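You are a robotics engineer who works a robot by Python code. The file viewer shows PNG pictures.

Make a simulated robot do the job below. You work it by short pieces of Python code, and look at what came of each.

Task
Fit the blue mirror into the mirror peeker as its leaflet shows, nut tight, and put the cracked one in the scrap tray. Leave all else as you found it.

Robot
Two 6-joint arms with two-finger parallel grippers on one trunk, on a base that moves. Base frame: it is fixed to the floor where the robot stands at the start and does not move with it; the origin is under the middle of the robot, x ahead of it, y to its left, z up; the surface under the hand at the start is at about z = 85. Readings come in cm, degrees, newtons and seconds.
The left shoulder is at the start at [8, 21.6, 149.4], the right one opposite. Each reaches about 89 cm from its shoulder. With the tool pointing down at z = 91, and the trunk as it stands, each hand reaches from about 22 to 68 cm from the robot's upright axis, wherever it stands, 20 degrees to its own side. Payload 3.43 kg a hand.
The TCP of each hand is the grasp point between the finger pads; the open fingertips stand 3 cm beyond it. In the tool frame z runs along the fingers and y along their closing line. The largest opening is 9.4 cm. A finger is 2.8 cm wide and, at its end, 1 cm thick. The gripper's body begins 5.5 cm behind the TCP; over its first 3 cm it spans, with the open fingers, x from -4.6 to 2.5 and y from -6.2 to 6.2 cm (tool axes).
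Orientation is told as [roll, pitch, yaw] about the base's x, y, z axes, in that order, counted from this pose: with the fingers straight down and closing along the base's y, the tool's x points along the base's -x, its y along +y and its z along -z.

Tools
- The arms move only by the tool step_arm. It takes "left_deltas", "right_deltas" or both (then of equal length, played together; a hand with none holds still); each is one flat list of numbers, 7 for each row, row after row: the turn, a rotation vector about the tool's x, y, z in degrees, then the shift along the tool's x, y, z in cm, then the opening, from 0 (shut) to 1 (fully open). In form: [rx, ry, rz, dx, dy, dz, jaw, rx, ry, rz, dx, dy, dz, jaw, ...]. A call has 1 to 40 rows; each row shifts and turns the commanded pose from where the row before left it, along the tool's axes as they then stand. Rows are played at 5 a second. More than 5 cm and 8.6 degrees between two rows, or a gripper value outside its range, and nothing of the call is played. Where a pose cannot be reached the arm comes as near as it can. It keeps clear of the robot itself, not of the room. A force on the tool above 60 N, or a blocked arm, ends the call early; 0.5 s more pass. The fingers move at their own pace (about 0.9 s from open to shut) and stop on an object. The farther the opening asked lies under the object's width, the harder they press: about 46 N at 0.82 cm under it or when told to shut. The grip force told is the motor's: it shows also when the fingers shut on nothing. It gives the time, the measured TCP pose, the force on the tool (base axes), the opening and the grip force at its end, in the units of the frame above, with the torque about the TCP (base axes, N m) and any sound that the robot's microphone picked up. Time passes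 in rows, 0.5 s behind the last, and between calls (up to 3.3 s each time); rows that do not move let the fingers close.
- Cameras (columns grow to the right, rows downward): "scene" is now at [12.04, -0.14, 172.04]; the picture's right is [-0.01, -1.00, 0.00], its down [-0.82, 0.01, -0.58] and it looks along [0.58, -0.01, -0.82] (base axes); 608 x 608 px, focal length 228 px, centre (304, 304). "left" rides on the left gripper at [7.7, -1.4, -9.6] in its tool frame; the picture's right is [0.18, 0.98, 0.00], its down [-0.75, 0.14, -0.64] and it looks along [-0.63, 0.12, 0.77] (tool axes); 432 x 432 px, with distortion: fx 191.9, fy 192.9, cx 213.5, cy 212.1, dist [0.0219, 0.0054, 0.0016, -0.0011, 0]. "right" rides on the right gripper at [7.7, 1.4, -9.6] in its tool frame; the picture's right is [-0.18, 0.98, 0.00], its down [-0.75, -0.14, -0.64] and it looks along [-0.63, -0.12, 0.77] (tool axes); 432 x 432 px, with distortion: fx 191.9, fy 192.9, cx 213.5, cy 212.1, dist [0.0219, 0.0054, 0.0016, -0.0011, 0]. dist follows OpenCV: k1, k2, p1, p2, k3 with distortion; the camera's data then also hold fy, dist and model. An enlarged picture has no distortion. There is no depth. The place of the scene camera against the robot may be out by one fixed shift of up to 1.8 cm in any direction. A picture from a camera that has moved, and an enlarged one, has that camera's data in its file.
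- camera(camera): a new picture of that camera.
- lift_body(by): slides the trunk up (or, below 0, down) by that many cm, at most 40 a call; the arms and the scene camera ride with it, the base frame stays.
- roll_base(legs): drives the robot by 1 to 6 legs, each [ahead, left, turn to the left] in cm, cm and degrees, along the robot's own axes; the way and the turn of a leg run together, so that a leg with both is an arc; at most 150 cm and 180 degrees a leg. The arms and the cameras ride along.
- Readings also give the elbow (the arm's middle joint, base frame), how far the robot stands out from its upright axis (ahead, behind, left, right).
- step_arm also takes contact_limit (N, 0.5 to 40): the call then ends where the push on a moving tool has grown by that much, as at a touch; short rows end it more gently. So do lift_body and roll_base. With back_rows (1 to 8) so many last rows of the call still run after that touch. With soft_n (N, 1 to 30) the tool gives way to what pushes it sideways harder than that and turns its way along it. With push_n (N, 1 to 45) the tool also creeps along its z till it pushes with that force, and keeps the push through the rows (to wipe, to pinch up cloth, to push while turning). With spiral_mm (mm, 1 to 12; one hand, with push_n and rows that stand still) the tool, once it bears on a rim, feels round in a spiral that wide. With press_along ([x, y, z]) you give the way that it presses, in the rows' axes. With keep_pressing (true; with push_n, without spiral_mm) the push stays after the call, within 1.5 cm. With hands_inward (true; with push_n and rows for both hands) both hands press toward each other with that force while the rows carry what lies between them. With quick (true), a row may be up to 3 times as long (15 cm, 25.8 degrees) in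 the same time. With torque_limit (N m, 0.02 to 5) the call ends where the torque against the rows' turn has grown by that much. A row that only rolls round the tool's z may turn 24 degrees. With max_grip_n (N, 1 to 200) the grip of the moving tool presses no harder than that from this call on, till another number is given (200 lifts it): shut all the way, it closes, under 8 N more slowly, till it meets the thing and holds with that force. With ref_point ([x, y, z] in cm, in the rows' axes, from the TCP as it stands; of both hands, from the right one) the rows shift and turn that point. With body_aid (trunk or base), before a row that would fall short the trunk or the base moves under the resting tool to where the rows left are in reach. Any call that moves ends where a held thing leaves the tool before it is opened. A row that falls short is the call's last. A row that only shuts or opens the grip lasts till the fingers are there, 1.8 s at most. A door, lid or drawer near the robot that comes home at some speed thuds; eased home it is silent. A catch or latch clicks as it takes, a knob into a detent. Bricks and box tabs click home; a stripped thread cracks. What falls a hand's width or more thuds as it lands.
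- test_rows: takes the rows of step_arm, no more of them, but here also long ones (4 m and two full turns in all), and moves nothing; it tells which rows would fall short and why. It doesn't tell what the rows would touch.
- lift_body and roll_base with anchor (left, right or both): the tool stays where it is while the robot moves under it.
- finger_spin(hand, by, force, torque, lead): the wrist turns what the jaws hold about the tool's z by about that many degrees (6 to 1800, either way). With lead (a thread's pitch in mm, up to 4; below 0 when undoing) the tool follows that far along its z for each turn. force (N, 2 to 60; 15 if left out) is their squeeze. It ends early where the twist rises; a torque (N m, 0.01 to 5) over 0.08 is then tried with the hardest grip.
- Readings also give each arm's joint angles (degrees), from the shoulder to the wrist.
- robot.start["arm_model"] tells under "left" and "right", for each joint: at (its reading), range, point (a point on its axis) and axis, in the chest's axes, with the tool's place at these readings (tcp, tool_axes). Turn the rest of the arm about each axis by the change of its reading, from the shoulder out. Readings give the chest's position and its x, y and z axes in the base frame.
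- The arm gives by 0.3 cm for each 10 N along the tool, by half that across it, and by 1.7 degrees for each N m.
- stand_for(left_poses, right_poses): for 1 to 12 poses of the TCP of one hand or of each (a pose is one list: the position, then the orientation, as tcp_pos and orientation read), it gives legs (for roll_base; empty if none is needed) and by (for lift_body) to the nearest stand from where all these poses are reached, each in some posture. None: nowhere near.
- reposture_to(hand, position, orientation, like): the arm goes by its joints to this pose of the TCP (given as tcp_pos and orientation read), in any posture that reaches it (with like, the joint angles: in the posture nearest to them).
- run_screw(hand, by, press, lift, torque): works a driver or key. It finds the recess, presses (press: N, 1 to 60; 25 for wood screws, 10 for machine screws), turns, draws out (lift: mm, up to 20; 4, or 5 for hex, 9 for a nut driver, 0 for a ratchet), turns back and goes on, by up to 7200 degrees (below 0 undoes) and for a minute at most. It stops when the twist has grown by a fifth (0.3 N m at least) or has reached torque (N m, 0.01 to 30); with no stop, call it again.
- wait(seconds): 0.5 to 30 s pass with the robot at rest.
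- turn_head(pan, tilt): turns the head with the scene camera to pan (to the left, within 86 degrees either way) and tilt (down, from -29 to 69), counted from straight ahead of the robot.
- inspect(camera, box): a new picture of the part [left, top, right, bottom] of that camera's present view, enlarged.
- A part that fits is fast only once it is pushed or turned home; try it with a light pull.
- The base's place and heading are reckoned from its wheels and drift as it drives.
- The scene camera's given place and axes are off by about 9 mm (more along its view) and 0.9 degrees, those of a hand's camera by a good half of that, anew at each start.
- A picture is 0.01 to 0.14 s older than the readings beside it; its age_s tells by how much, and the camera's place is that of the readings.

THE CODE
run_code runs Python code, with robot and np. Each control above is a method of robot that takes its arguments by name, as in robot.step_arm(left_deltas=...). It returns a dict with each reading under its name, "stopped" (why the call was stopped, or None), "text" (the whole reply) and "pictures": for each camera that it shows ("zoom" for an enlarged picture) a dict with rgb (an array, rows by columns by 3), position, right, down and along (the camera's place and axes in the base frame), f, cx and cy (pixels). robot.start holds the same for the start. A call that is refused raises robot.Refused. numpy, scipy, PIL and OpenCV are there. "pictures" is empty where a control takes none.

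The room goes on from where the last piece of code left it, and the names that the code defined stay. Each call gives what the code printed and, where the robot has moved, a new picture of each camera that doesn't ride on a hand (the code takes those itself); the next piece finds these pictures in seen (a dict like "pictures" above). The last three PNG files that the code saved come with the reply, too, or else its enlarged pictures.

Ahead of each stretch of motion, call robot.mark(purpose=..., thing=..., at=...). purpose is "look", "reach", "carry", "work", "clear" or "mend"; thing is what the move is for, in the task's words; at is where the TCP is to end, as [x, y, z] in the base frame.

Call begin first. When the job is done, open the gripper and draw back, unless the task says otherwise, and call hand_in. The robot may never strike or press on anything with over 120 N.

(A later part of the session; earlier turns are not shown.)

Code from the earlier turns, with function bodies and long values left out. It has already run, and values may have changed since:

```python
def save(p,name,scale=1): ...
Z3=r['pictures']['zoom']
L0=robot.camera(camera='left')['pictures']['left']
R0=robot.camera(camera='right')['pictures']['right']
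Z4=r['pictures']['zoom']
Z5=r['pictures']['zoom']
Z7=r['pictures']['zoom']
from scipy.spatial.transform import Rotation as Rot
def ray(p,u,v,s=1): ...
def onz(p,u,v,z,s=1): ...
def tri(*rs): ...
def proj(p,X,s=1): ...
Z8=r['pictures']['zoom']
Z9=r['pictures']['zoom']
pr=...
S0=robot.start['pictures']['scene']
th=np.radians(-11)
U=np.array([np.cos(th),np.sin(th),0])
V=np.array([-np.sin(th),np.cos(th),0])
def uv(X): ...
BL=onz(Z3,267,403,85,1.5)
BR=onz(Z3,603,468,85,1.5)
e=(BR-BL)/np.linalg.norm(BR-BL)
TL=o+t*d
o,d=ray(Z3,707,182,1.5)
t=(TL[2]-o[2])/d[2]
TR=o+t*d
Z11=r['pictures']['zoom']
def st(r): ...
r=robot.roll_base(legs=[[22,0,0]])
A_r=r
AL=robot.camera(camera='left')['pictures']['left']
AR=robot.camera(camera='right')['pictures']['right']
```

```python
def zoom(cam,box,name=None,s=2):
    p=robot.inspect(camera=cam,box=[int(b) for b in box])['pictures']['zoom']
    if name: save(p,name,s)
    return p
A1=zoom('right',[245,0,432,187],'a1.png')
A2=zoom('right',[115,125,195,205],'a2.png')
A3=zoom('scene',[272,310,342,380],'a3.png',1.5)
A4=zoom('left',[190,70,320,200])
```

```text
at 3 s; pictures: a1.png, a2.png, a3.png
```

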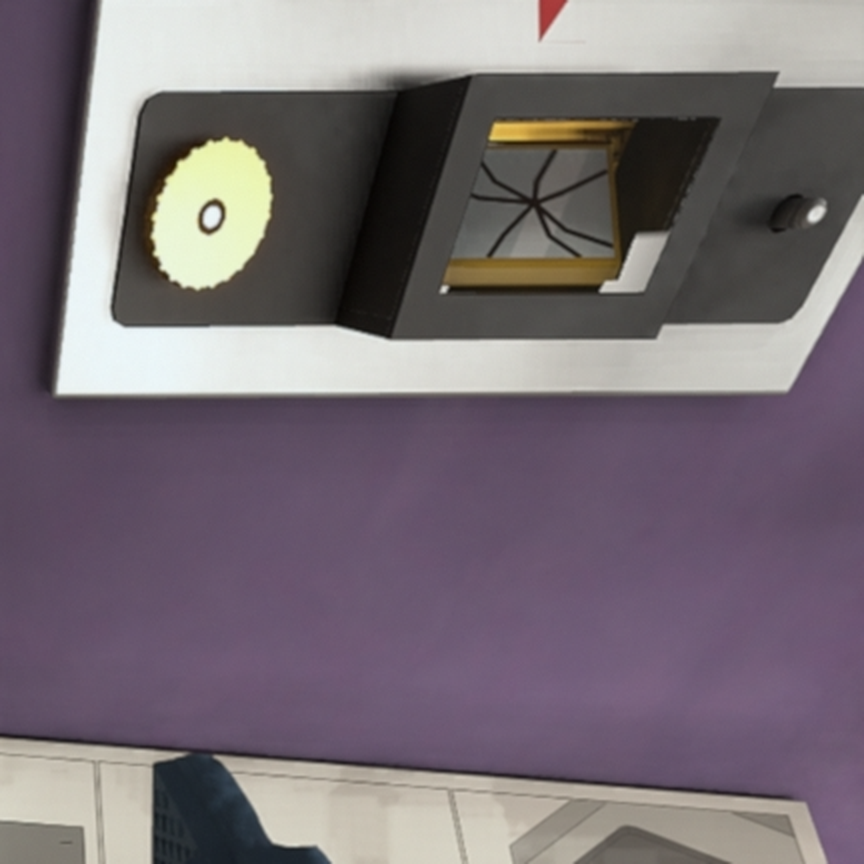

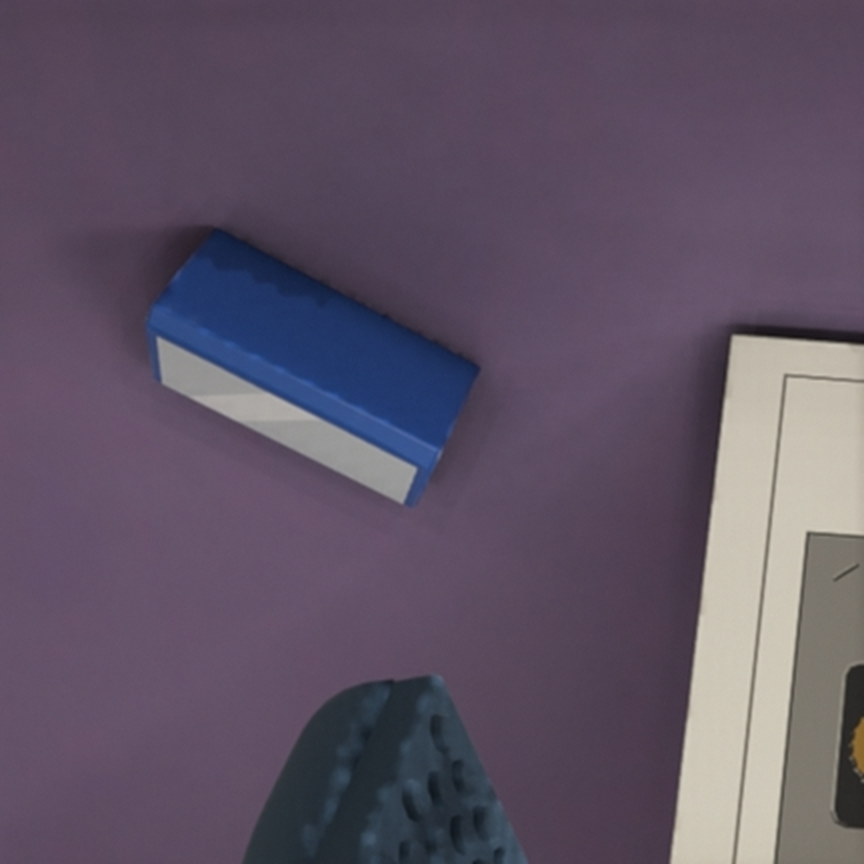

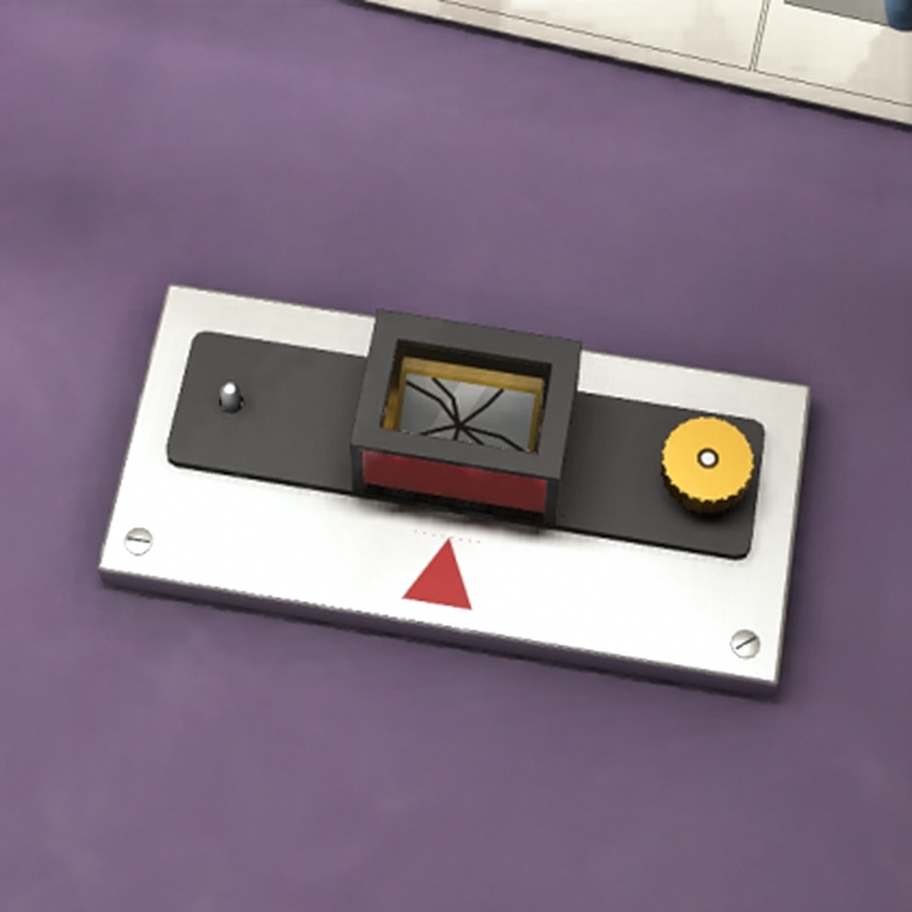

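```python
r=robot.lift_body(by=-8); st(r); B_r=r
BL_=robot.camera(camera='left')['pictures']['left']
BR_=robot.camera(camera='right')['pictures']['right']; save(BR_,'r.png',2)
B2=zoom('right',[70,115,170,215],'b2.png')
B3=zoom('scene',[268,315,346,393],'b3.png',1.5)
print(tri(ray(A1,540,42,2),ray(Z8,413,386,2)))
print(tri(ray(A1,55,395,2),ray(Z8,42,559,2)))
print(tri(ray(A1,789,392,2),ray(Z8,636,558,2)))
print(tri(ray(A1,816,213,2),ray(Z8,629,492,2)))
print(tri(ray(A1,779,71,2),ray(Z8,568,481,2)))
print(tri(ray(A2,218,228,2),ray(Z5,329,298,2)),tri(ray(A2,480,368,2),ray(Z5,604,408,2)))
```

```text
left [ 83.65  17.96 100.84] [0.1 0.  0. ] F [ 0.  -1.   0.4] T [-0.03 -0.01  0.03] w 9.39 g 0.0 J [-4.0, 32.6, 0.0, 79.7, 0.0, -112.3, 4.0]
right [ 77.67 -19.16  98.74] [-0.1 -0.1  0. ] F [-0.7  0.   0.2] T [-0.01 -0.01  0.  ] w 9.38 g 0.1 J [-2.8, 21.7, 0.0, 93.7, 0.0, -115.3, 2.8]
stopped None t 4.5 base [22.55, 0.03, -0.1] chest [22.33, 0.04, 141.27]
(array([69.54, -1.03, 85.34]), [0.07, 0.07])
(array([ 74.61, -12.66,  85.33]), [0.08, 0.08])
(array([78.43,  8.08, 85.28]), [0.05, 0.05])
(array([73.99,  5.82, 86.7 ]), [0.05, 0.05])
(array([70.92,  1.9 , 89.28]), [0.04, 0.04])
(array([ 79.38, -32.89,  84.23]), [0.08, 0.08]) (array([ 82.32, -29.69,  84.23]), [0.1, 0.1])
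at 5 s; pictures: scene, r.png, b2.png, b3.png
```

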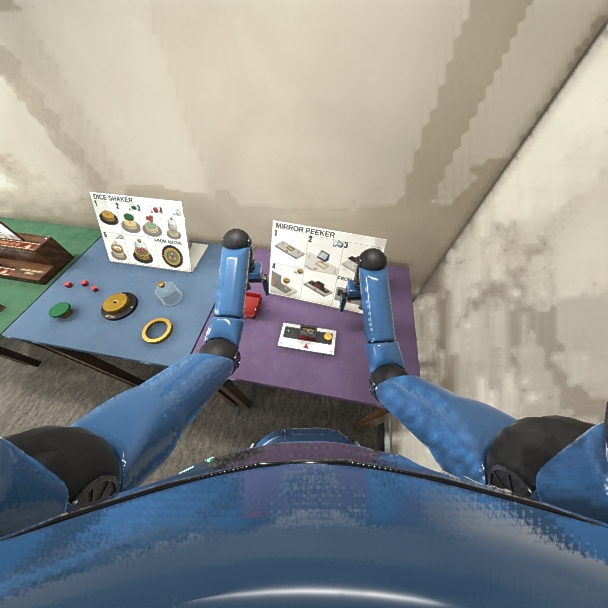

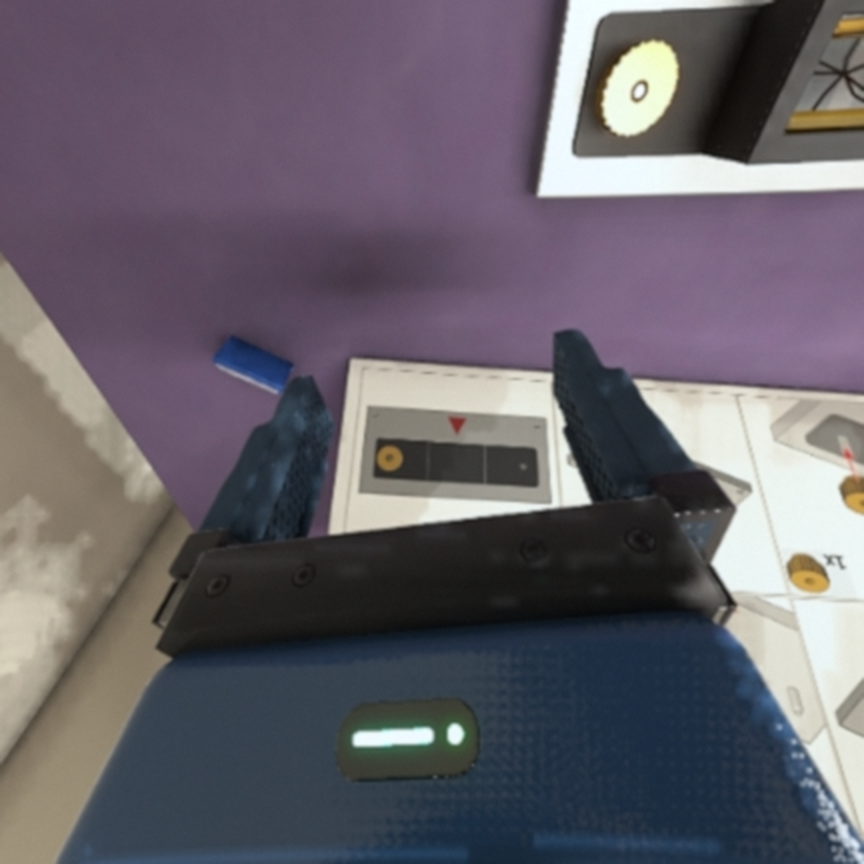

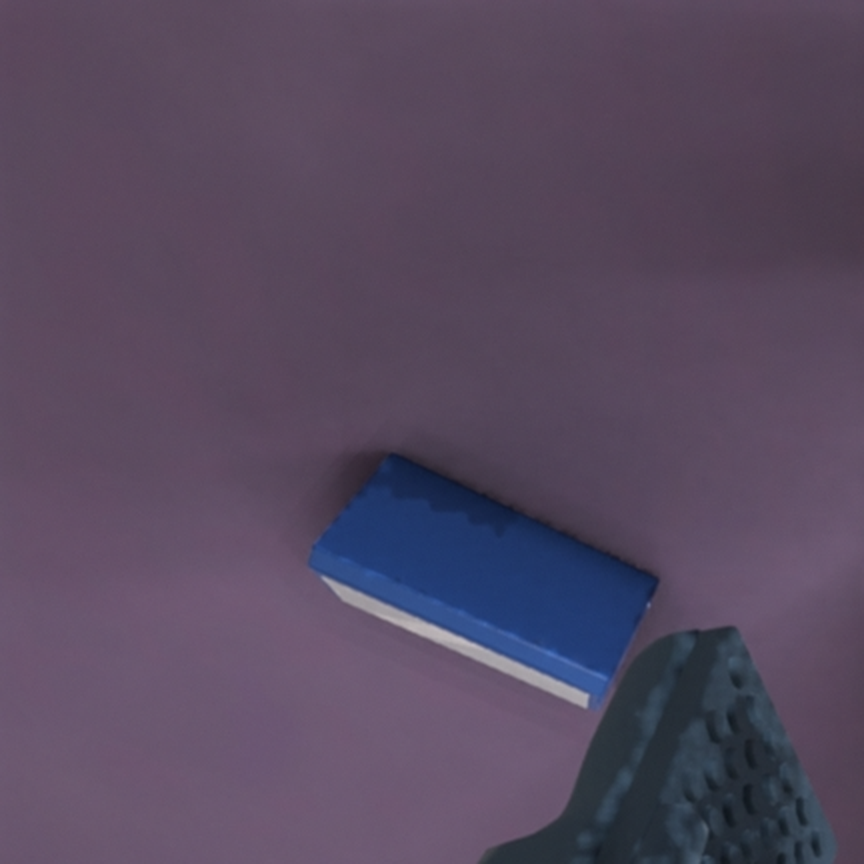

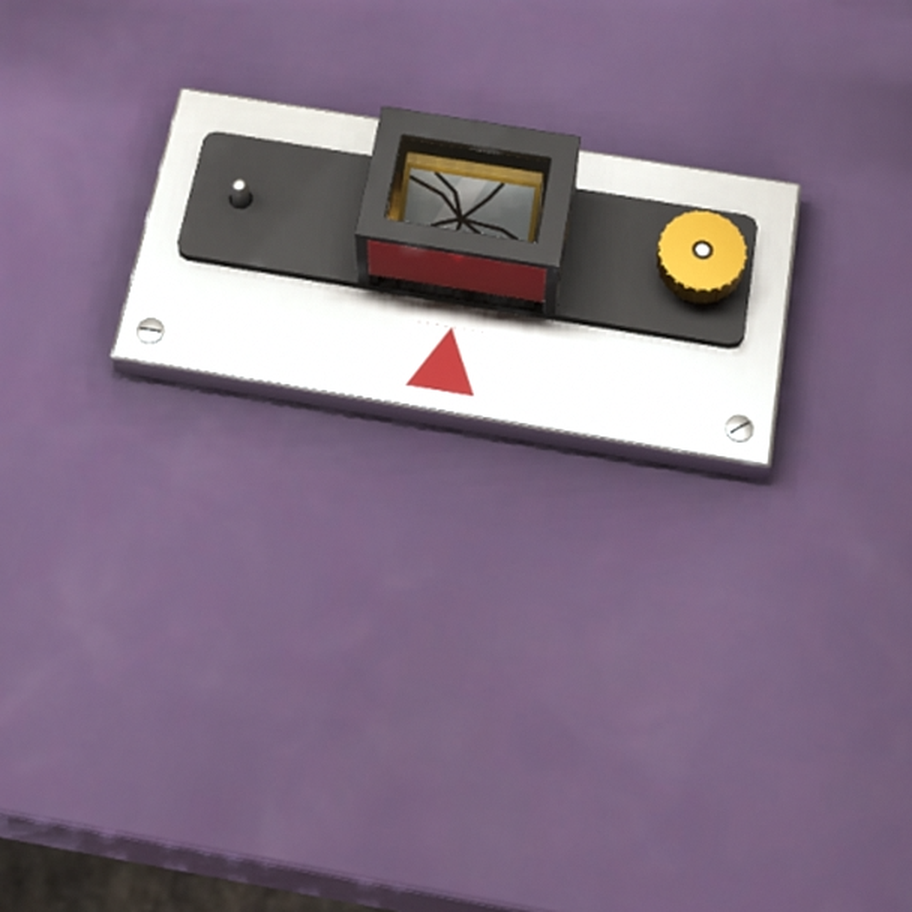

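```python
B1=zoom('right',[260,0,400,140],'b1.png')
FR1=zoom('right',[115,175,195,255],'f1.png')
FR2=zoom('right',[255,150,335,230],'f2.png')
R_0=np.diag([-1.,1,-1])
def Rof(o): return Rot.from_euler('xyz',o,degrees=True).as_matrix()@R_0
def pose(r,h): return np.array(r[h+'_tcp_pos'],float),Rof(r[h+'_orientation'])
p,Rm=pose(r,'right')
print(Rm.T@(FR1['position']-p), Rm.T@FR1['right'],Rm.T@FR1['down'],Rm.T@FR1['along'])
for x in (-1.4,-0.7,0,0.7,1.4):
    print(x,proj(FR1,p+Rm@[x,-4.69,3],2),proj(FR2,p+Rm@[x,4.69,3],2))
print(repr(FR1['right'].tolist()),FR1['position'].tolist())
```

```text
[ 7.92  1.34 -9.74] [-0.18  0.98 -0.  ] [-0.75 -0.14 -0.64] [-0.63 -0.12  0.77]
-1.4 [519.58 365.61] [229.27 451.72]
-0.7 [487.78 295.43] [231.51 370.96]
0 [454.16 221.24] [233.89 285.25]
0.7 [418.57 142.69] [236.41 194.11]
1.4 [380.82  59.39] [239.1   97.01]
[0.1822, 0.9833, 0.0009] [69.73, -17.8, 108.46]
at 5 s; pictures: b1.png, f1.png, f2.png
```

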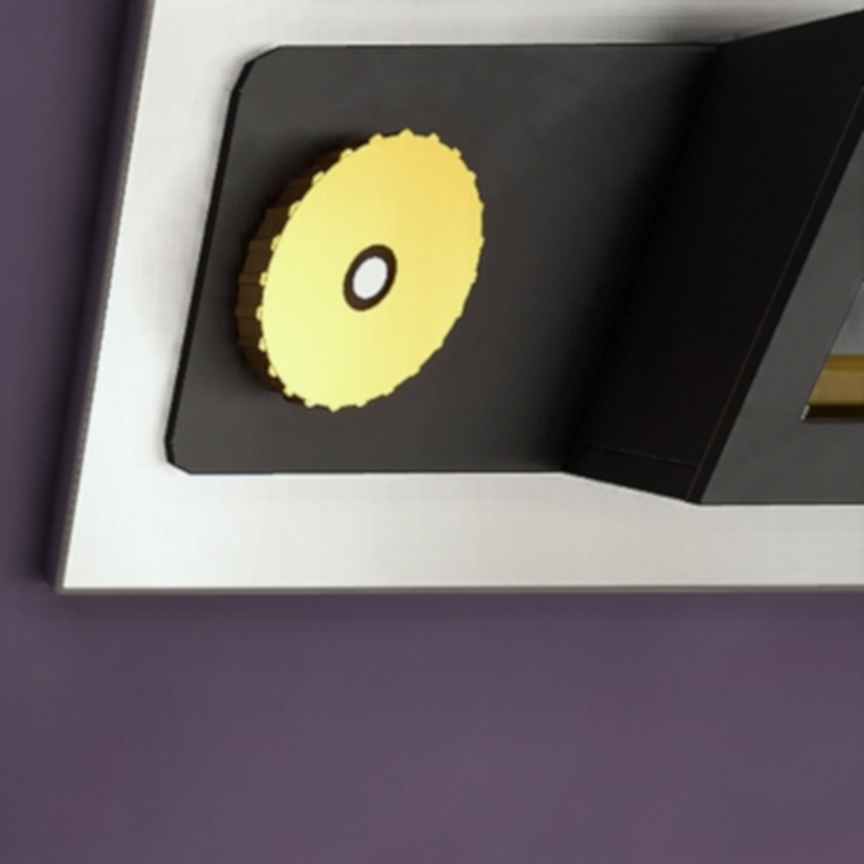

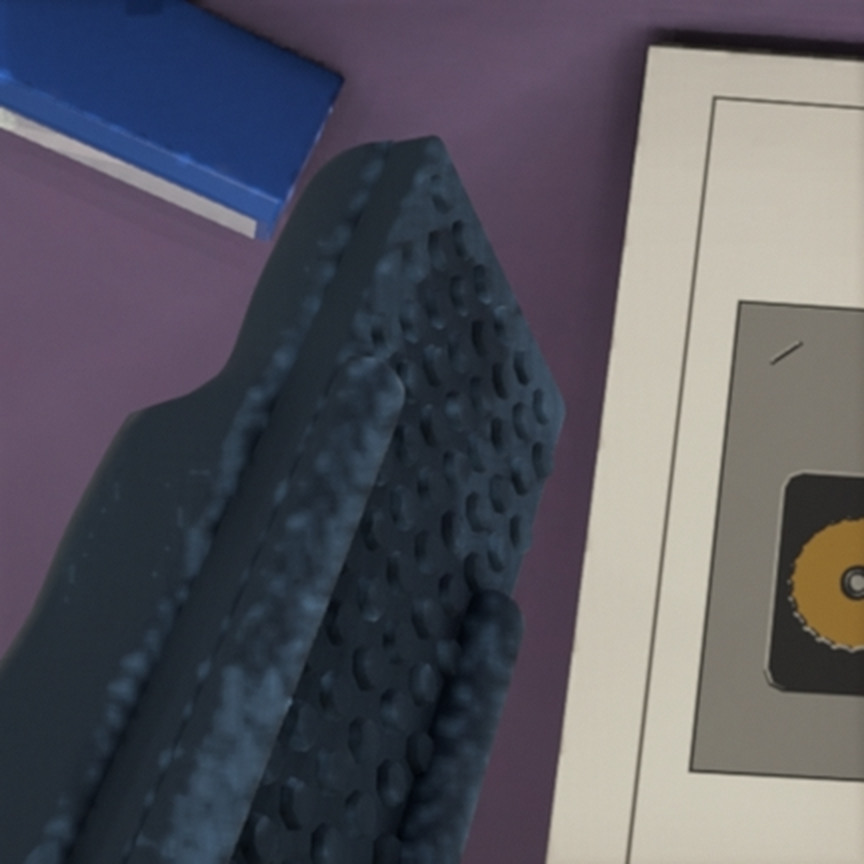

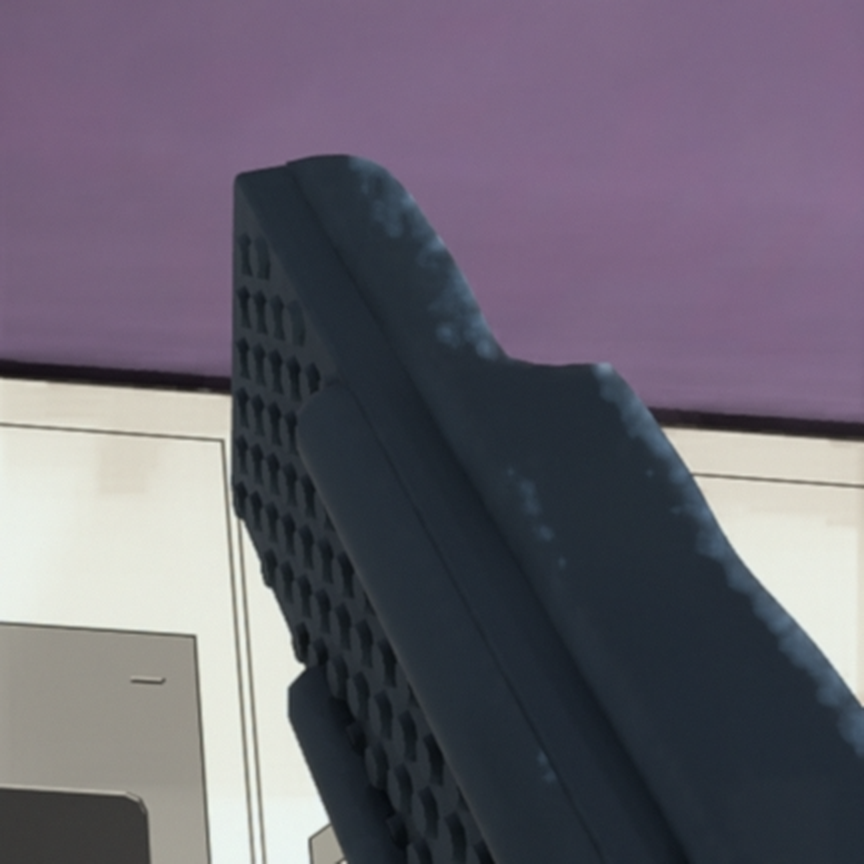

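```python
from scipy.optimize import least_squares
CAM={'right':(np.array([7.7,1.4,-9.6]),None),'left':(np.array([7.7,-1.4,-9.6]),None)}
def camR(p):
    M=np.stack([p['right'],p['down'],p['along']],1).astype(float); u,s,vt=np.linalg.svd(M); return u@vt
# nominal mount: camera axes in the tool frame
def mountR(h):
    s=1 if h=='right' else -1
    Rs=[Rof(rr[h+'_orientation']).T@camR(pp) for rr,pp in ([(robot.start,R0),(A_r,AR),(B_r,BR_)] if h=='right' else [(robot.start,L0),(A_r,AL),(B_r,BL_)])]
    for x in Rs: print(np.round(x.T,4).tolist())
    return Rot.from_matrix(np.array(Rs)).mean().as_matrix()
MR={h:mountR(h) for h in ('right','left')}
def toolfromcam(p,h):
    Rt=camR(p)@MR[h].T; return np.array(p['position'])-Rt@CAM[h][0],Rt
def eul(Rt): return Rot.from_matrix(Rt@R_0.T).as_euler('xyz',degrees=True)
for h,l in (('right',[(robot.start,R0),(A_r,AR),(B_r,BR_)]),('left',[(robot.start,L0),(A_r,AL),(B_r,BL_)])):
    for rr,pp in l:
        t,Rt=toolfromcam(pp,h); print(h,t,eul(Rt),np.array(rr[h+'_tcp_pos'])-t)
```

```text
[[-0.1833, 0.9831, -0.0004], [-0.7543, -0.1409, -0.6412], [-0.6304, -0.1173, 0.7674]]
[[-0.1837, 0.983, -0.002], [-0.7533, -0.1421, -0.6422], [-0.6315, -0.1165, 0.7665]]
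[[-0.1822, 0.9833, -0.0023], [-0.7543, -0.1413, -0.6412], [-0.6308, -0.1151, 0.7674]]
[[0.1843, 0.9829, 0.0015], [-0.7541, 0.1424, -0.6411], [-0.6303, 0.117, 0.7675]]
[[0.1842, 0.9829, 0.001], [-0.7539, 0.1419, -0.6415], [-0.6307, 0.1174, 0.7671]]
[[0.1841, 0.9829, 0.0006], [-0.7538, 0.1415, -0.6417], [-0.6308, 0.1177, 0.7669]]
right [ 55.08 -19.26 106.72] [-0.16 -0.06 -0.01] [-0.14 -0.08 -0.13]
right [ 77.27 -19.15 106.75] [-0.09 -0.15 -0.04] [ 0.03 -0.19 -0.05]
right [ 77.45 -19.2   98.87] [-0.05 -0.08  0.05] [ 0.22  0.04 -0.13]
left [ 61.16  18.   108.95] [0.07 0.02 0.01] [ 0.07 -0.26 -0.17]
left [ 83.39  17.96 109.04] [ 0.1 -0.  -0. ] [ 0.06  0.07 -0.13]
left [ 83.7   17.91 101.02] [ 0.13 -0.02 -0.01] [-0.05  0.05 -0.18]
at 5 s; pictures: none, as the robot has not moved
```

```python
for h in CAM: CAM[h]=(CAM[h][0]+np.array([0,0,-0.15]),None)
OBS=[]   # (point, picture, camera, view group, u, v, scale)
FING=[]  # (picture, hand, side, width, corner(+1/-1), u, v)
def add(p,cam,view,s,d):
    for k,(u,v) in d.items(): OBS.append((k,p,cam,view,u,v,s))
add(Z8,'right','R0',2,{'tip':(413,386),'triL':(474,325),'triR':(403,326),'pFR':(93,304),'pBR':(42,559),'pFL':(799,303),'pBL':(636,558),'hBL':(505,597),'hFL':(568,481),'pin':(629,492),'scL':(744,335)})
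add(Z5,'right','R0',2,{'b1':(329,298),'b2':(604,408)})
add(A1,'right','RA',2,{'tip':(540,42),'pBR':(55,395),'pBL':(789,392),'pin':(816,213),'hFL':(779,71),'hFR':(471,73),'hBR':(390,338),'hBL':(658,338),'nut':(211,215)})
add(A2,'right','RA',2,{'b1':(218,228),'b2':(480,368)})
add(B1,'right','RB',2,{'nut':(370,277),'pBR':(62,589),'hBR':(699,504)})
add(B2,'right','RB',2,{'b1':(391,453),'b2':(659,579)})
add(Z7,'left','L0',2,{'scR':(103,230),'nut':(162,446),'tip':(470,418),'triL':(508,365),'triR':(431,337),'pFR':(52,175),'pBR':(123,501),'pFL':(832,454),'hFR':(281,453),'hBR':(295,591),'hBL':(521,658),'hFL':(527,531)})
add(B3,'scene','SB',1.5,{'scR':(739,428),'scL':(150,330),'nut':(703,250),'tip':(452,327),'triL':(406,385),'triR':(473,395),'pFR':(770,464),'pBR':(800,184),'pFL':(111,356),'pBL':(181,89),'hFR':(558,265),'hBR':(580,136),'hBL':(382,107),'hFL':(356,235),'pin':(239,186)})
add(Z4,'scene','S0',1.5,{'scR':(749,607),'scL':(71,506),'nut':(709,409),'tip':(419,503),'triL':(367,563),'triR':(445,574),'pFR':(783,647),'pBR':(825,353),'pFL':(25,532),'pBL':(105,253),'hFR':(543,415),'hBR':(568,281),'hBL':(339,247),'hFL':(307,381)})
FING+=[(FR1,'right',-1,9.38,1,437,133),(FR1,'right',-1,9.38,-1,567,412),(FR2,'right',1,9.38,1,236,174),(FR2,'right',1,9.38,-1,234,514)]
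CORR={c:np.zeros(6) for c in ('right','left','scene')}
def corrected(p,cam,c=None,vw=None):
    c=CORR[cam] if c is None else c
    Rc=camR(p); q=dict(p); pos=np.array(p['position'])+Rc@c[:3]
    Rn=Rc@Rot.from_rotvec(np.radians(c[3:])).as_matrix()
    if vw is not None:
        pos=pos+vw[:3]; Rn=Rot.from_rotvec(np.radians(vw[3:])).as_matrix()@Rn
    q['position']=pos;q['right'],q['down'],q['along']=Rn.T
    return q
PTS={};VW={}
def BA(verbose=True):
    names=sorted({o[0] for o in OBS}); views=sorted({o[3] for o in OBS}); cams=list(CORR)
    for n in names:
        if n not in PTS:
            rs=[ray(corrected(o[1],o[2]),o[4],o[5],o[6]) for o in OBS if o[0]==n]
            PTS[n]=tri(*rs)[0] if len(rs)>1 else rs[0][0]+rs[0][1]*(86-rs[0][0][2])/rs[0][1][2]
    x0=np.concatenate([np.concatenate([CORR[c] for c in cams]),np.concatenate([VW.get(v,np.zeros(6)) for v in views]),np.concatenate([PTS[n] for n in names]),[1.3,0,0]])
    def un(x):
        C={c:x[6*i:6*i+6] for i,c in enumerate(cams)};k=18
        W={v:x[k+6*i:k+6*i+6] for i,v in enumerate(views)};k+=6*len(views)
        P={n:x[k+3*i:k+3*i+3] for i,n in enumerate(names)}
        return C,W,P,x[-3:]
    def res(x):
        C,W,P,g=un(x);out=[];cache={}
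        for n,p,cam,view,u,v,s in OBS:
            if id(p) not in cache: cache[id(p)]=corrected(p,cam,C[cam],W[view])
            out+=list((proj(cache[id(p)],P[n],s)-[u,v])/1.5)
        for p,h,side,w,cn,u,v in FING:
            t,Rt=toolfromcam(p,h)
            out+=list((proj(corrected(p,h,C[h]),t+Rt@[cn*g[0],side*(w/2+g[1]),3+g[2]],2)-[u,v])/4)
        for c in cams: out+=list(C[c]/(np.array([.35]*3+[.35]*3) if c!='scene' else np.array([1.2]*3+[.6]*3)))
        for v in views: out+=list(W[v]/(np.array([.3,.3,.08,.08,.08,.2]) if v[1:]=='0' else np.array([.07]*3+[.07]*3)))
        out+=[(g[0]-1.3)/.15,g[1]/.08,g[2]/.1]
        for f in EXTRA: out+=list(f(P))
        for n in names: out.append((P[n][2]-86)/20)
        return np.array(out)
    s=least_squares(res,x0,loss='soft_l1',f_scale=2)
    C,W,P,g=un(s.x);CORR.update(C);VW.update(W);PTS.update(P)
    if verbose:
        print('cost',s.cost,'n',len(s.fun),'g',g)
        for c in cams: print(c,C[c])
        for n in names: print(n,P[n])
        rr=s.fun[:2*len(OBS)].reshape(-1,2)*1.5
        print('worst',[(OBS[i][0],OBS[i][3],rr[i].round(1).tolist()) for i in np.argsort(-np.linalg.norm(rr,axis=1))[:5]])
        print('fing',(s.fun[2*len(OBS):2*len(OBS)+2*len(FING)]*4).round(0))
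EXTRA=[lambda P:[(P[k][2]-P['tip'][2])/.02 for k in ('triL','triR','pFR','pBR','pFL','pBL')]+[(P[k][2]-P['hFL'][2])/.02 for k in ('hFR','hBR','hBL')]]
BA()
d=PTS['pBL']-PTS['pBR'];print(np.degrees(np.arctan2(d[1],d[0]))-90,np.linalg.norm(d))
```

```text
cost 28.343396856642755 n 231 g [ 1.39 -0.04 -0.  ]
right [-0.19 -0.58 -0.6   0.03 -0.33  0.17]
left [-0.34  0.13  0.25  0.01  0.29  0.01]
scene [ 0.27  1.03 -0.59 -0.92 -0.21  0.03]
b1 [ 78.35 -33.12  84.53]
b2 [ 81.29 -29.94  84.54]
hBL [74.63  0.71 89.57]
hBR [73.44 -5.58 89.57]
hFL [70.15  1.55 89.56]
hFR [68.98 -4.71 89.56]
nut [70.39 -9.39 87.69]
pBL [77.57  7.5  85.69]
pBR [ 73.68 -12.96  85.7 ]
pFL [67.92  9.37 85.69]
pFR [ 64.04 -11.13  85.68]
pin [73.2   5.36 87.03]
scL [68.82  8.16 85.63]
scR [ 65.21 -10.28  85.75]
tip [68.75 -1.42 85.7 ]
triL [66.84  0.02 85.7 ]
triR [66.46 -2.07 85.7 ]
worst [('pFL', 'L0', [-3.9, 2.7]), ('triL', 'L0', [1.1, -1.5]), ('hFR', 'SB', [1.3, 1.1]), ('pFL', 'R0', [1.7, -0.1]), ('pBR', 'L0', [0.9, 1.4])]
fing [-0. -3. -0.  5.  2.  3. -2. -5.]
-10.758696252617725 20.83162146196856
at 5 s; pictures: none, as the robot has not moved
```

```python
from scipy.spatial.transform import Slerp
from scipy.interpolate import PchipInterpolator
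from scipy.ndimage import gaussian_filter1d
CMD={}
def sync(h,r=None):
    p=robot.camera(camera=h)['pictures'][h]; t,Rt=toolfromcam(p,h)
    if r is not None: t=0.65*t+0.35*np.array(r[h+'_tcp_pos'])
    return t,Rt
def plan(h,wps,speed=3.0,rot=7.5,jaw=None,jaw_at=(0,0.7),smooth=1.2,minrows=2):
    """wps: list of (pos,yaw) ; flowing path with eased ends; returns rows, end state"""
    p0,R0_,j0=CMD[h]['p'],CMD[h]['R'],CMD[h]['j']
    e0=eul(R0_); y0=CMD[h].get('yaw',e0[2])
    P=[np.r_[p0,e0[0],e0[1],y0]]
    for w in wps:
        o=w[1] if np.ndim(w[1]) else [0,0,w[1]]
        P.append(np.r_[w[0],o])
    P=np.array(P,float)
    seg=np.maximum(np.linalg.norm(np.diff(P[:,:3],axis=0),axis=1)/speed,np.linalg.norm(np.diff(P[:,3:],axis=0),axis=1)/rot)+1e-6
    s=np.r_[0,np.cumsum(seg)];T=s[-1]
    N=2000; ss=np.linspace(0,T,N); D=np.stack([np.interp(ss,s,P[:,i]) for i in range(6)],1)
    if len(P)>2 and smooth>0:
        sg=min(smooth/speed,min(seg[0],seg[-1])/2.5)/T*N; pad=min(int(4*sg)+2,N-1)
        E=np.vstack([2*D[0]-D[pad:0:-1],D,2*D[-1]-D[-2:-pad-2:-1]]); D=gaussian_filter1d(E,sg,axis=0)[pad:-pad]
    n=max(minrows,int(np.ceil(T+min(2,T*0.5))))
    a=min(2.0,n/2); tt=np.linspace(0,n,400); v=np.minimum(1,np.minimum(tt,n-tt)/a+0.05); c=np.r_[0,np.cumsum((v[1:]+v[:-1])/2)];c/=c[-1]
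    f=np.interp(np.arange(1,n+1),tt,c)
    rows=[];p,Rm=p0.copy(),R0_.copy()
    for i,fi in enumerate(f):
        q=np.array([np.interp(fi*T,ss,D[:,k]) for k in range(6)]) if i<n-1 else P[-1]
        Rn=Rof(q[3:]); rv=np.degrees(Rot.from_matrix(Rm.T@Rn).as_rotvec()); d=Rm.T@(q[:3]-p)
        j=j0 if jaw is None else j0+(jaw-j0)*np.clip(((i+1)/n-jaw_at[0])/max(1e-6,jaw_at[1]-jaw_at[0]),0,1)
        rows.append([*rv,*d,float(j)]);p,Rm=q[:3].copy(),Rn
    return rows,dict(p=p,R=Rm,j=rows[-1][6],yaw=P[-1][5])
def flat(rows): return [float(x) for r_ in rows for x in r_]
def go(h,wps,hold=0,kw={},**k):
    rows,end=plan(h,wps,**k); rows+=[[0]*6+[end['j']]]*hold
    r=robot.step_arm(**{h+'_deltas':flat(rows)},**kw); CMD[h]=end
    if r['stopped']: print('STOPPED',r['stopped']); resync(h,r)
    return r
def resync(h,r):
    t,Rt=sync(h,r); y=eul(Rt)[2]; y+=360*round((CMD[h].get('yaw',y)-y)/360); CMD[h].update(p=t,R=Rt,yaw=y)
def s1(r,h):
    t,Rt=sync(h)
    print(h,'tcp',np.array(r[h+'_tcp_pos']),'cam-tcp',t,'cmd',CMD[h]['p'],np.array(r[h+'_orientation']),'F',np.array(r[h+'_wrist_force']),'T',np.array(r[h+'_ft_torque']),'w',r[h+'_gripper_width'],'g',r[h+'_finger_force'],'J',r[h+'_joint angles'],'stopped',r['stopped'])
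    extra=[l for l in r['text'].split('\n') if not l.startswith(('left_','right_','time_s','trunk','robot x','stands','chest','head'))]
    if extra: print(extra)
for h in ('left','right'):
    t,Rt=sync(h,B_r); CMD[h]=dict(p=t,R=Rof([0,0,0]),j=1.0,yaw=0.0)
YAW=-10.8
tgt=np.array([70.39,-9.39,93.5])
rows,_=plan('right',[(tgt,YAW)],jaw=0.41);print(np.array(rows));print(robot.test_rows(right_deltas=flat(rows))['text'])
robot.mark(purpose='reach',thing='nut',at=[70.4,-9.4,89.4])
r=go('right',[(tgt,YAW)],jaw=0.41);s1(r,'right');C_r=r
CR=robot.camera(camera='right')['pictures']['right']; save(CR,'r.png',2)
C1=zoom('right',[160,115,290,245],'c1.png')
C2=zoom('right',[260,80,432,252],'c2.png')
```

```text
[[0.   0.   0.62 0.41 0.57 0.3  0.88]
 [0.   0.   1.66 1.11 1.49 0.8  0.76]
 [0.   0.   2.08 1.45 1.83 1.01 0.64]
 [0.   0.   2.08 1.51 1.78 1.01 0.52]
 [0.   0.   2.08 1.58 1.72 1.01 0.41]
 [0.   0.   1.66 1.31 1.33 0.8  0.41]
 [0.   0.   0.62 0.51 0.48 0.3  0.41]]
every row is in reach
right tcp [70.01 -9.35 93.42] cam-tcp [70.15 -9.32 93.19] cmd [70.39 -9.39 93.5 ] [ -0.1  -0.3 -10.6] F [-0.8  0.5  0.7] T [ 0.04 -0.03 -0.05] w 3.87 g 0.0 J [-17.0, 10.9, 0.0, 99.1, -0.3, -109.9, 27.6] stopped None
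["right joints allow a turn about the tool's z of: [140.0, -200.0]"]
at 6 s; pictures: scene, r.png, c1.png, c2.png
```

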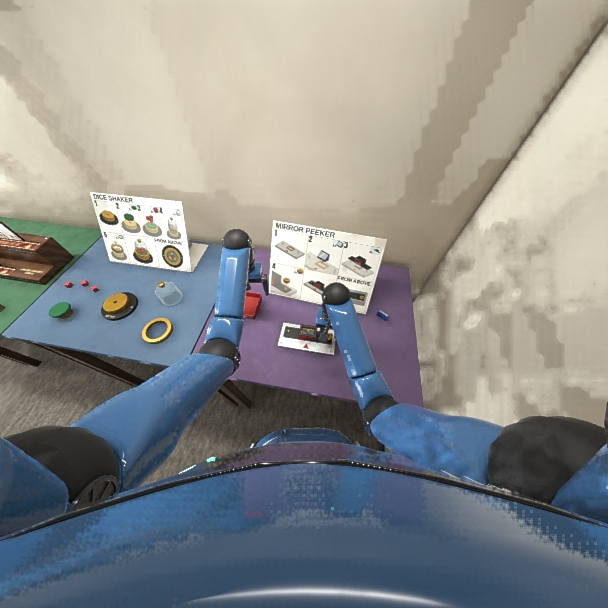

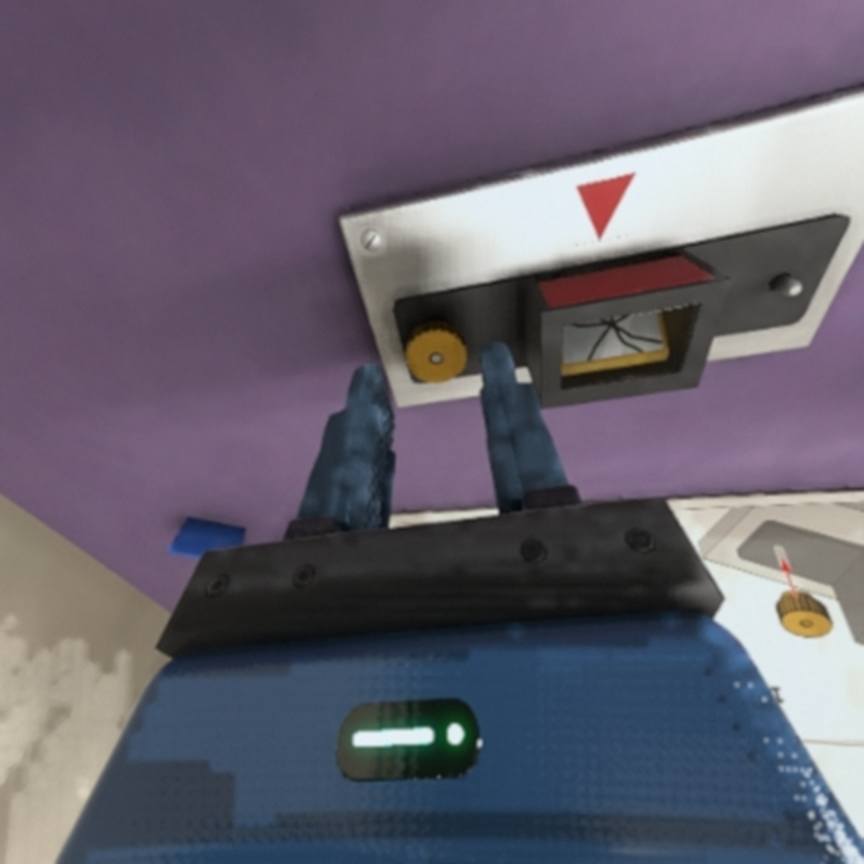

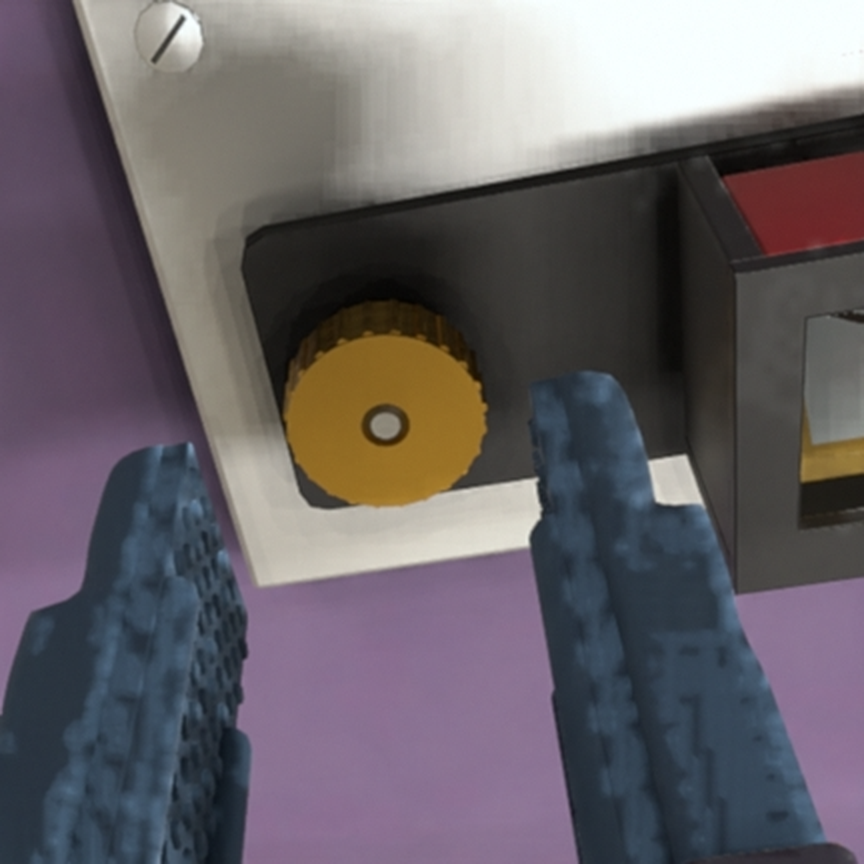

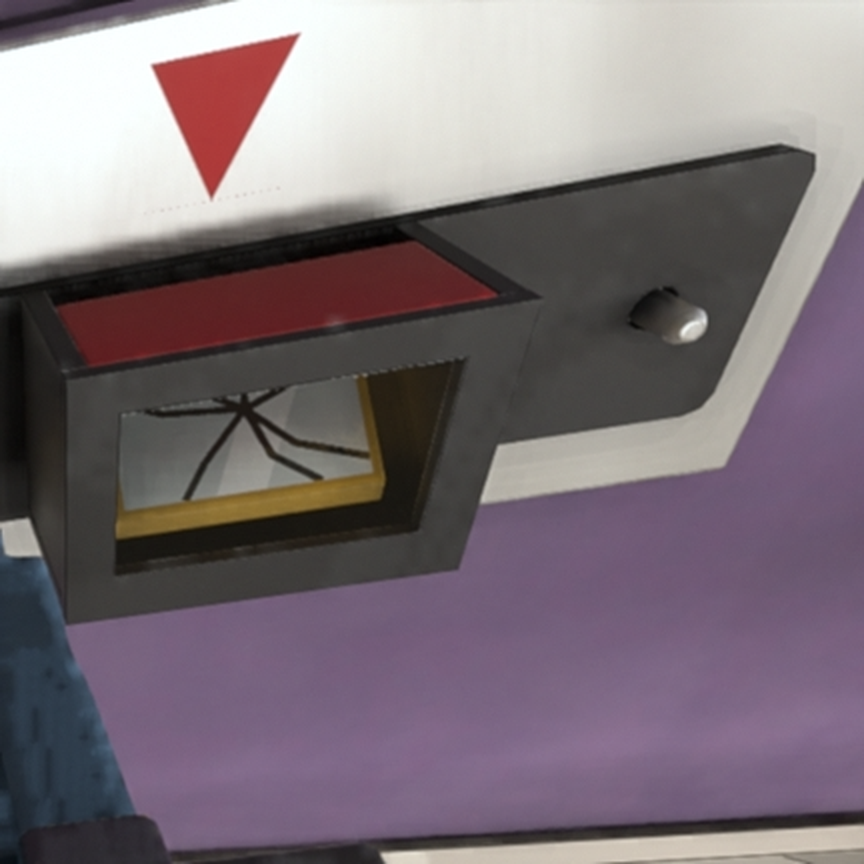

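```python
add(C1,'right','RC',2,{'nut':(385,425),'scR':(169,38),'pBR':(258,586),'hFR':(735,272),'hBR':(736,594)})
add(C2,'right','RC',2,{'tip':(212,201),'triL':(301,33),'triR':(151,65),'hFL':(542,298),'hFR':(67,378),'hBR':(68,625),'hBL':(459,569),'pBL':(726,466),'pin':(694,329)})
FING+=[(C1,'right',-1,3.87,1,191,441),(C1,'right',-1,3.87,-1,248,614),(C1,'right',1,3.87,1,529,383)]
BA()
def tooltrue(p,h,view):
    t,Rt=toolfromcam(p,h); w=VW[view]; Q=Rot.from_rotvec(np.radians(w[3:])).as_matrix(); c=np.array(p['position'])
    return c+w[:3]+Q@(t-c),Q@Rt
t,Rt=tooltrue(C1,'right','RC');print(t,eul(Rt),'nut in tool',Rt.T@(PTS['nut']-t),'in base',PTS['nut']-t)
q=corrected(C1,'right',vw=VW['RC'])
print('dia',np.linalg.norm(onz(q,284,425,PTS['nut'][2],2)-onz(q,487,412,PTS['nut'][2],2)))
print(VW)
```

```text
cost 38.69890535999506 n 271 g [1.39 0.02 0.01]
right [-0.15 -0.61 -0.79 -0.18 -0.48  0.19]
left [-0.34  0.18  0.12 -0.04  0.37  0.03]
scene [ 0.36  1.02 -0.76 -0.9  -0.29  0.05]
b1 [ 78.3  -33.14  84.7 ]
b2 [ 81.25 -29.96  84.71]
hBL [74.62  0.74 89.66]
hBR [73.42 -5.54 89.67]
hFL [70.14  1.57 89.66]
hFR [68.94 -4.69 89.64]
nut [70.37 -9.35 87.78]
pBL [77.58  7.54 85.76]
pBR [ 73.67 -12.93  85.77]
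pFL [67.91  9.41 85.75]
pFR [ 64.02 -11.11  85.75]
pin [73.21  5.42 87.1 ]
scL [68.82  8.2  85.69]
scR [ 65.22 -10.29  85.79]
tip [68.75 -1.39 85.76]
triL [66.81  0.07 85.77]
triR [66.42 -2.05 85.77]
worst [('pFL', 'L0', [-3.7, 2.8]), ('triL', 'L0', [1.7, -1.6]), ('pFL', 'R0', [2.1, -0.1]), ('hFR', 'SB', [1.2, 1.6]), ('pBR', 'RC', [-1.1, 1.6])]
fing [-1. -3. -1.  2.  2.  3. -2. -8.  2. -1.  3.  8. -2.  0.]
[70.13 -9.35 93.18] [ -0.23  -0.16 -10.65] nut in tool [-0.22  0.06  5.4 ] in base [ 0.24 -0.   -5.4 ]
dia 2.7790899696384015
{'L0': array([ 0.2 , -0.2 ,  0.  ,  0.01,  0.  ,  0.06]), 'R0': array([ 0.06, -0.  ,  0.04,  0.03, -0.01, -0.03]), 'RA': array([-0.01,  0.01,  0.03, -0.01,  0.01, -0.01]), 'RB': array([ 0.02,  0.03, -0.07,  0.02,  0.  ,  0.01]), 'S0': array([ 0.02, -0.09,  0.  , -0.02,  0.01,  0.11]), 'SB': array([-0.  ,  0.  ,  0.  ,  0.02,  0.  , -0.01]), 'RC': array([-0.02, -0.02, -0.01, -0.03, -0.01, -0.02])}
at 6 s; pictures: none, as the robot has not moved
```

```python
CMD['right']['p']=t.copy()
NUT=np.array([70.37,-9.35,89.55])
r=go('right',[(NUT,YAW)],speed=1.5,kw=dict(contact_limit=8));s1(r,'right');D_r=r
D1=zoom('right',[160,115,290,245],'d1.png')
```

```text
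right tcp [70.39 -9.33 89.76] cam-tcp [70.39 -9.27 89.69] cmd [70.37 -9.35 89.55] [  0.   -0.2 -10.6] F [-0.8 -0.1  0.5] T [-0.02 -0.01 -0.03] w 3.87 g 0.0 J [-16.9, 10.2, 0.0, 93.7, -0.2, -103.7, 27.5] stopped None
["right joints allow a turn about the tool's z of: [140.0, -200.0]"]
at 8 s; pictures: scene, d1.png
```

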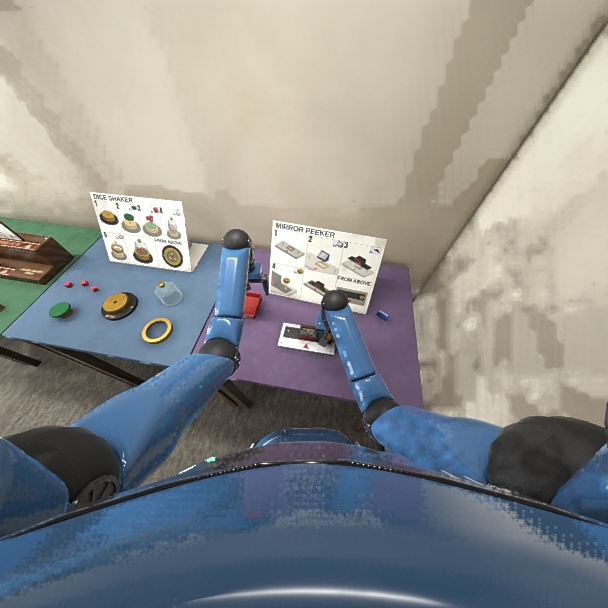

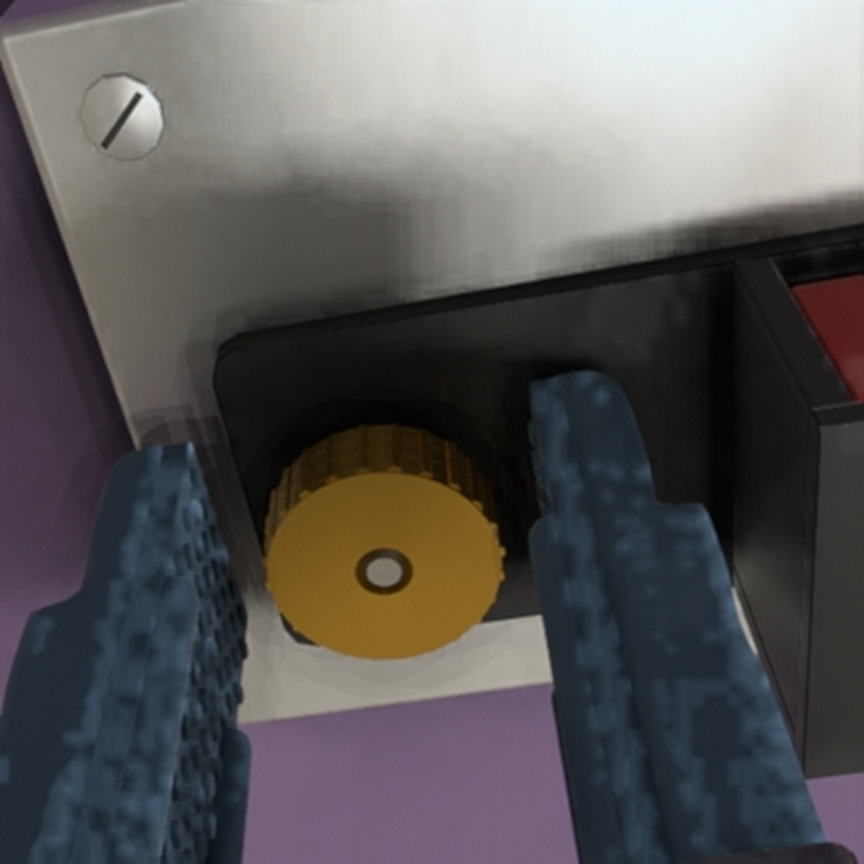

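```python
add(D1,'right','RD',2,{'nut':(384,571),'scR':(122,116),'pFR':(1,37),'hFR':(818,421),'hBR':(806,778)})
BA(False)
t,Rt=tooltrue(D1,'right','RD');print(t,eul(Rt),'nut',PTS['nut'],'in tool',Rt.T@(PTS['nut']-t),CORR['right'])
```

```text
[70.32 -9.33 89.67] [ -0.29  -0.18 -10.6 ] nut [70.4  -9.33 87.78] in tool [-0.07  0.03  1.89] [-0.13 -0.6  -0.78 -0.16 -0.54  0.24]
at 8 s; pictures: none, as the robot has not moved
```

```python
robot.mark(purpose='work',thing='nut (undo it)',at=[70.4,-9.3,89.9])
r=robot.finger_spin(hand='right',by=-360,force=20,torque=0.8,lead=-1.5);s1(r,'right');E_r=r
E1=zoom('right',[160,115,290,245],'e1.png')
E2=zoom('scene',[300,310,350,360],'e2.png',1.5)
```

```text
right tcp [70.43 -9.28 89.79] cam-tcp [70.38 -9.1  89.79] cmd [70.37 -9.35 89.55] [ -0.2  -0.2 169.5] F [0.9 0.6 0.1] T [0.03 0.01 0.  ] w 4.06 g 0.1 J [-16.8, 10.3, 0.0, 93.6, 0.2, -103.8, -152.6] stopped None
['fingers rolled: -360.0', 'strokes: 3']
at 32 s; pictures: scene, e1.png, e2.png
```

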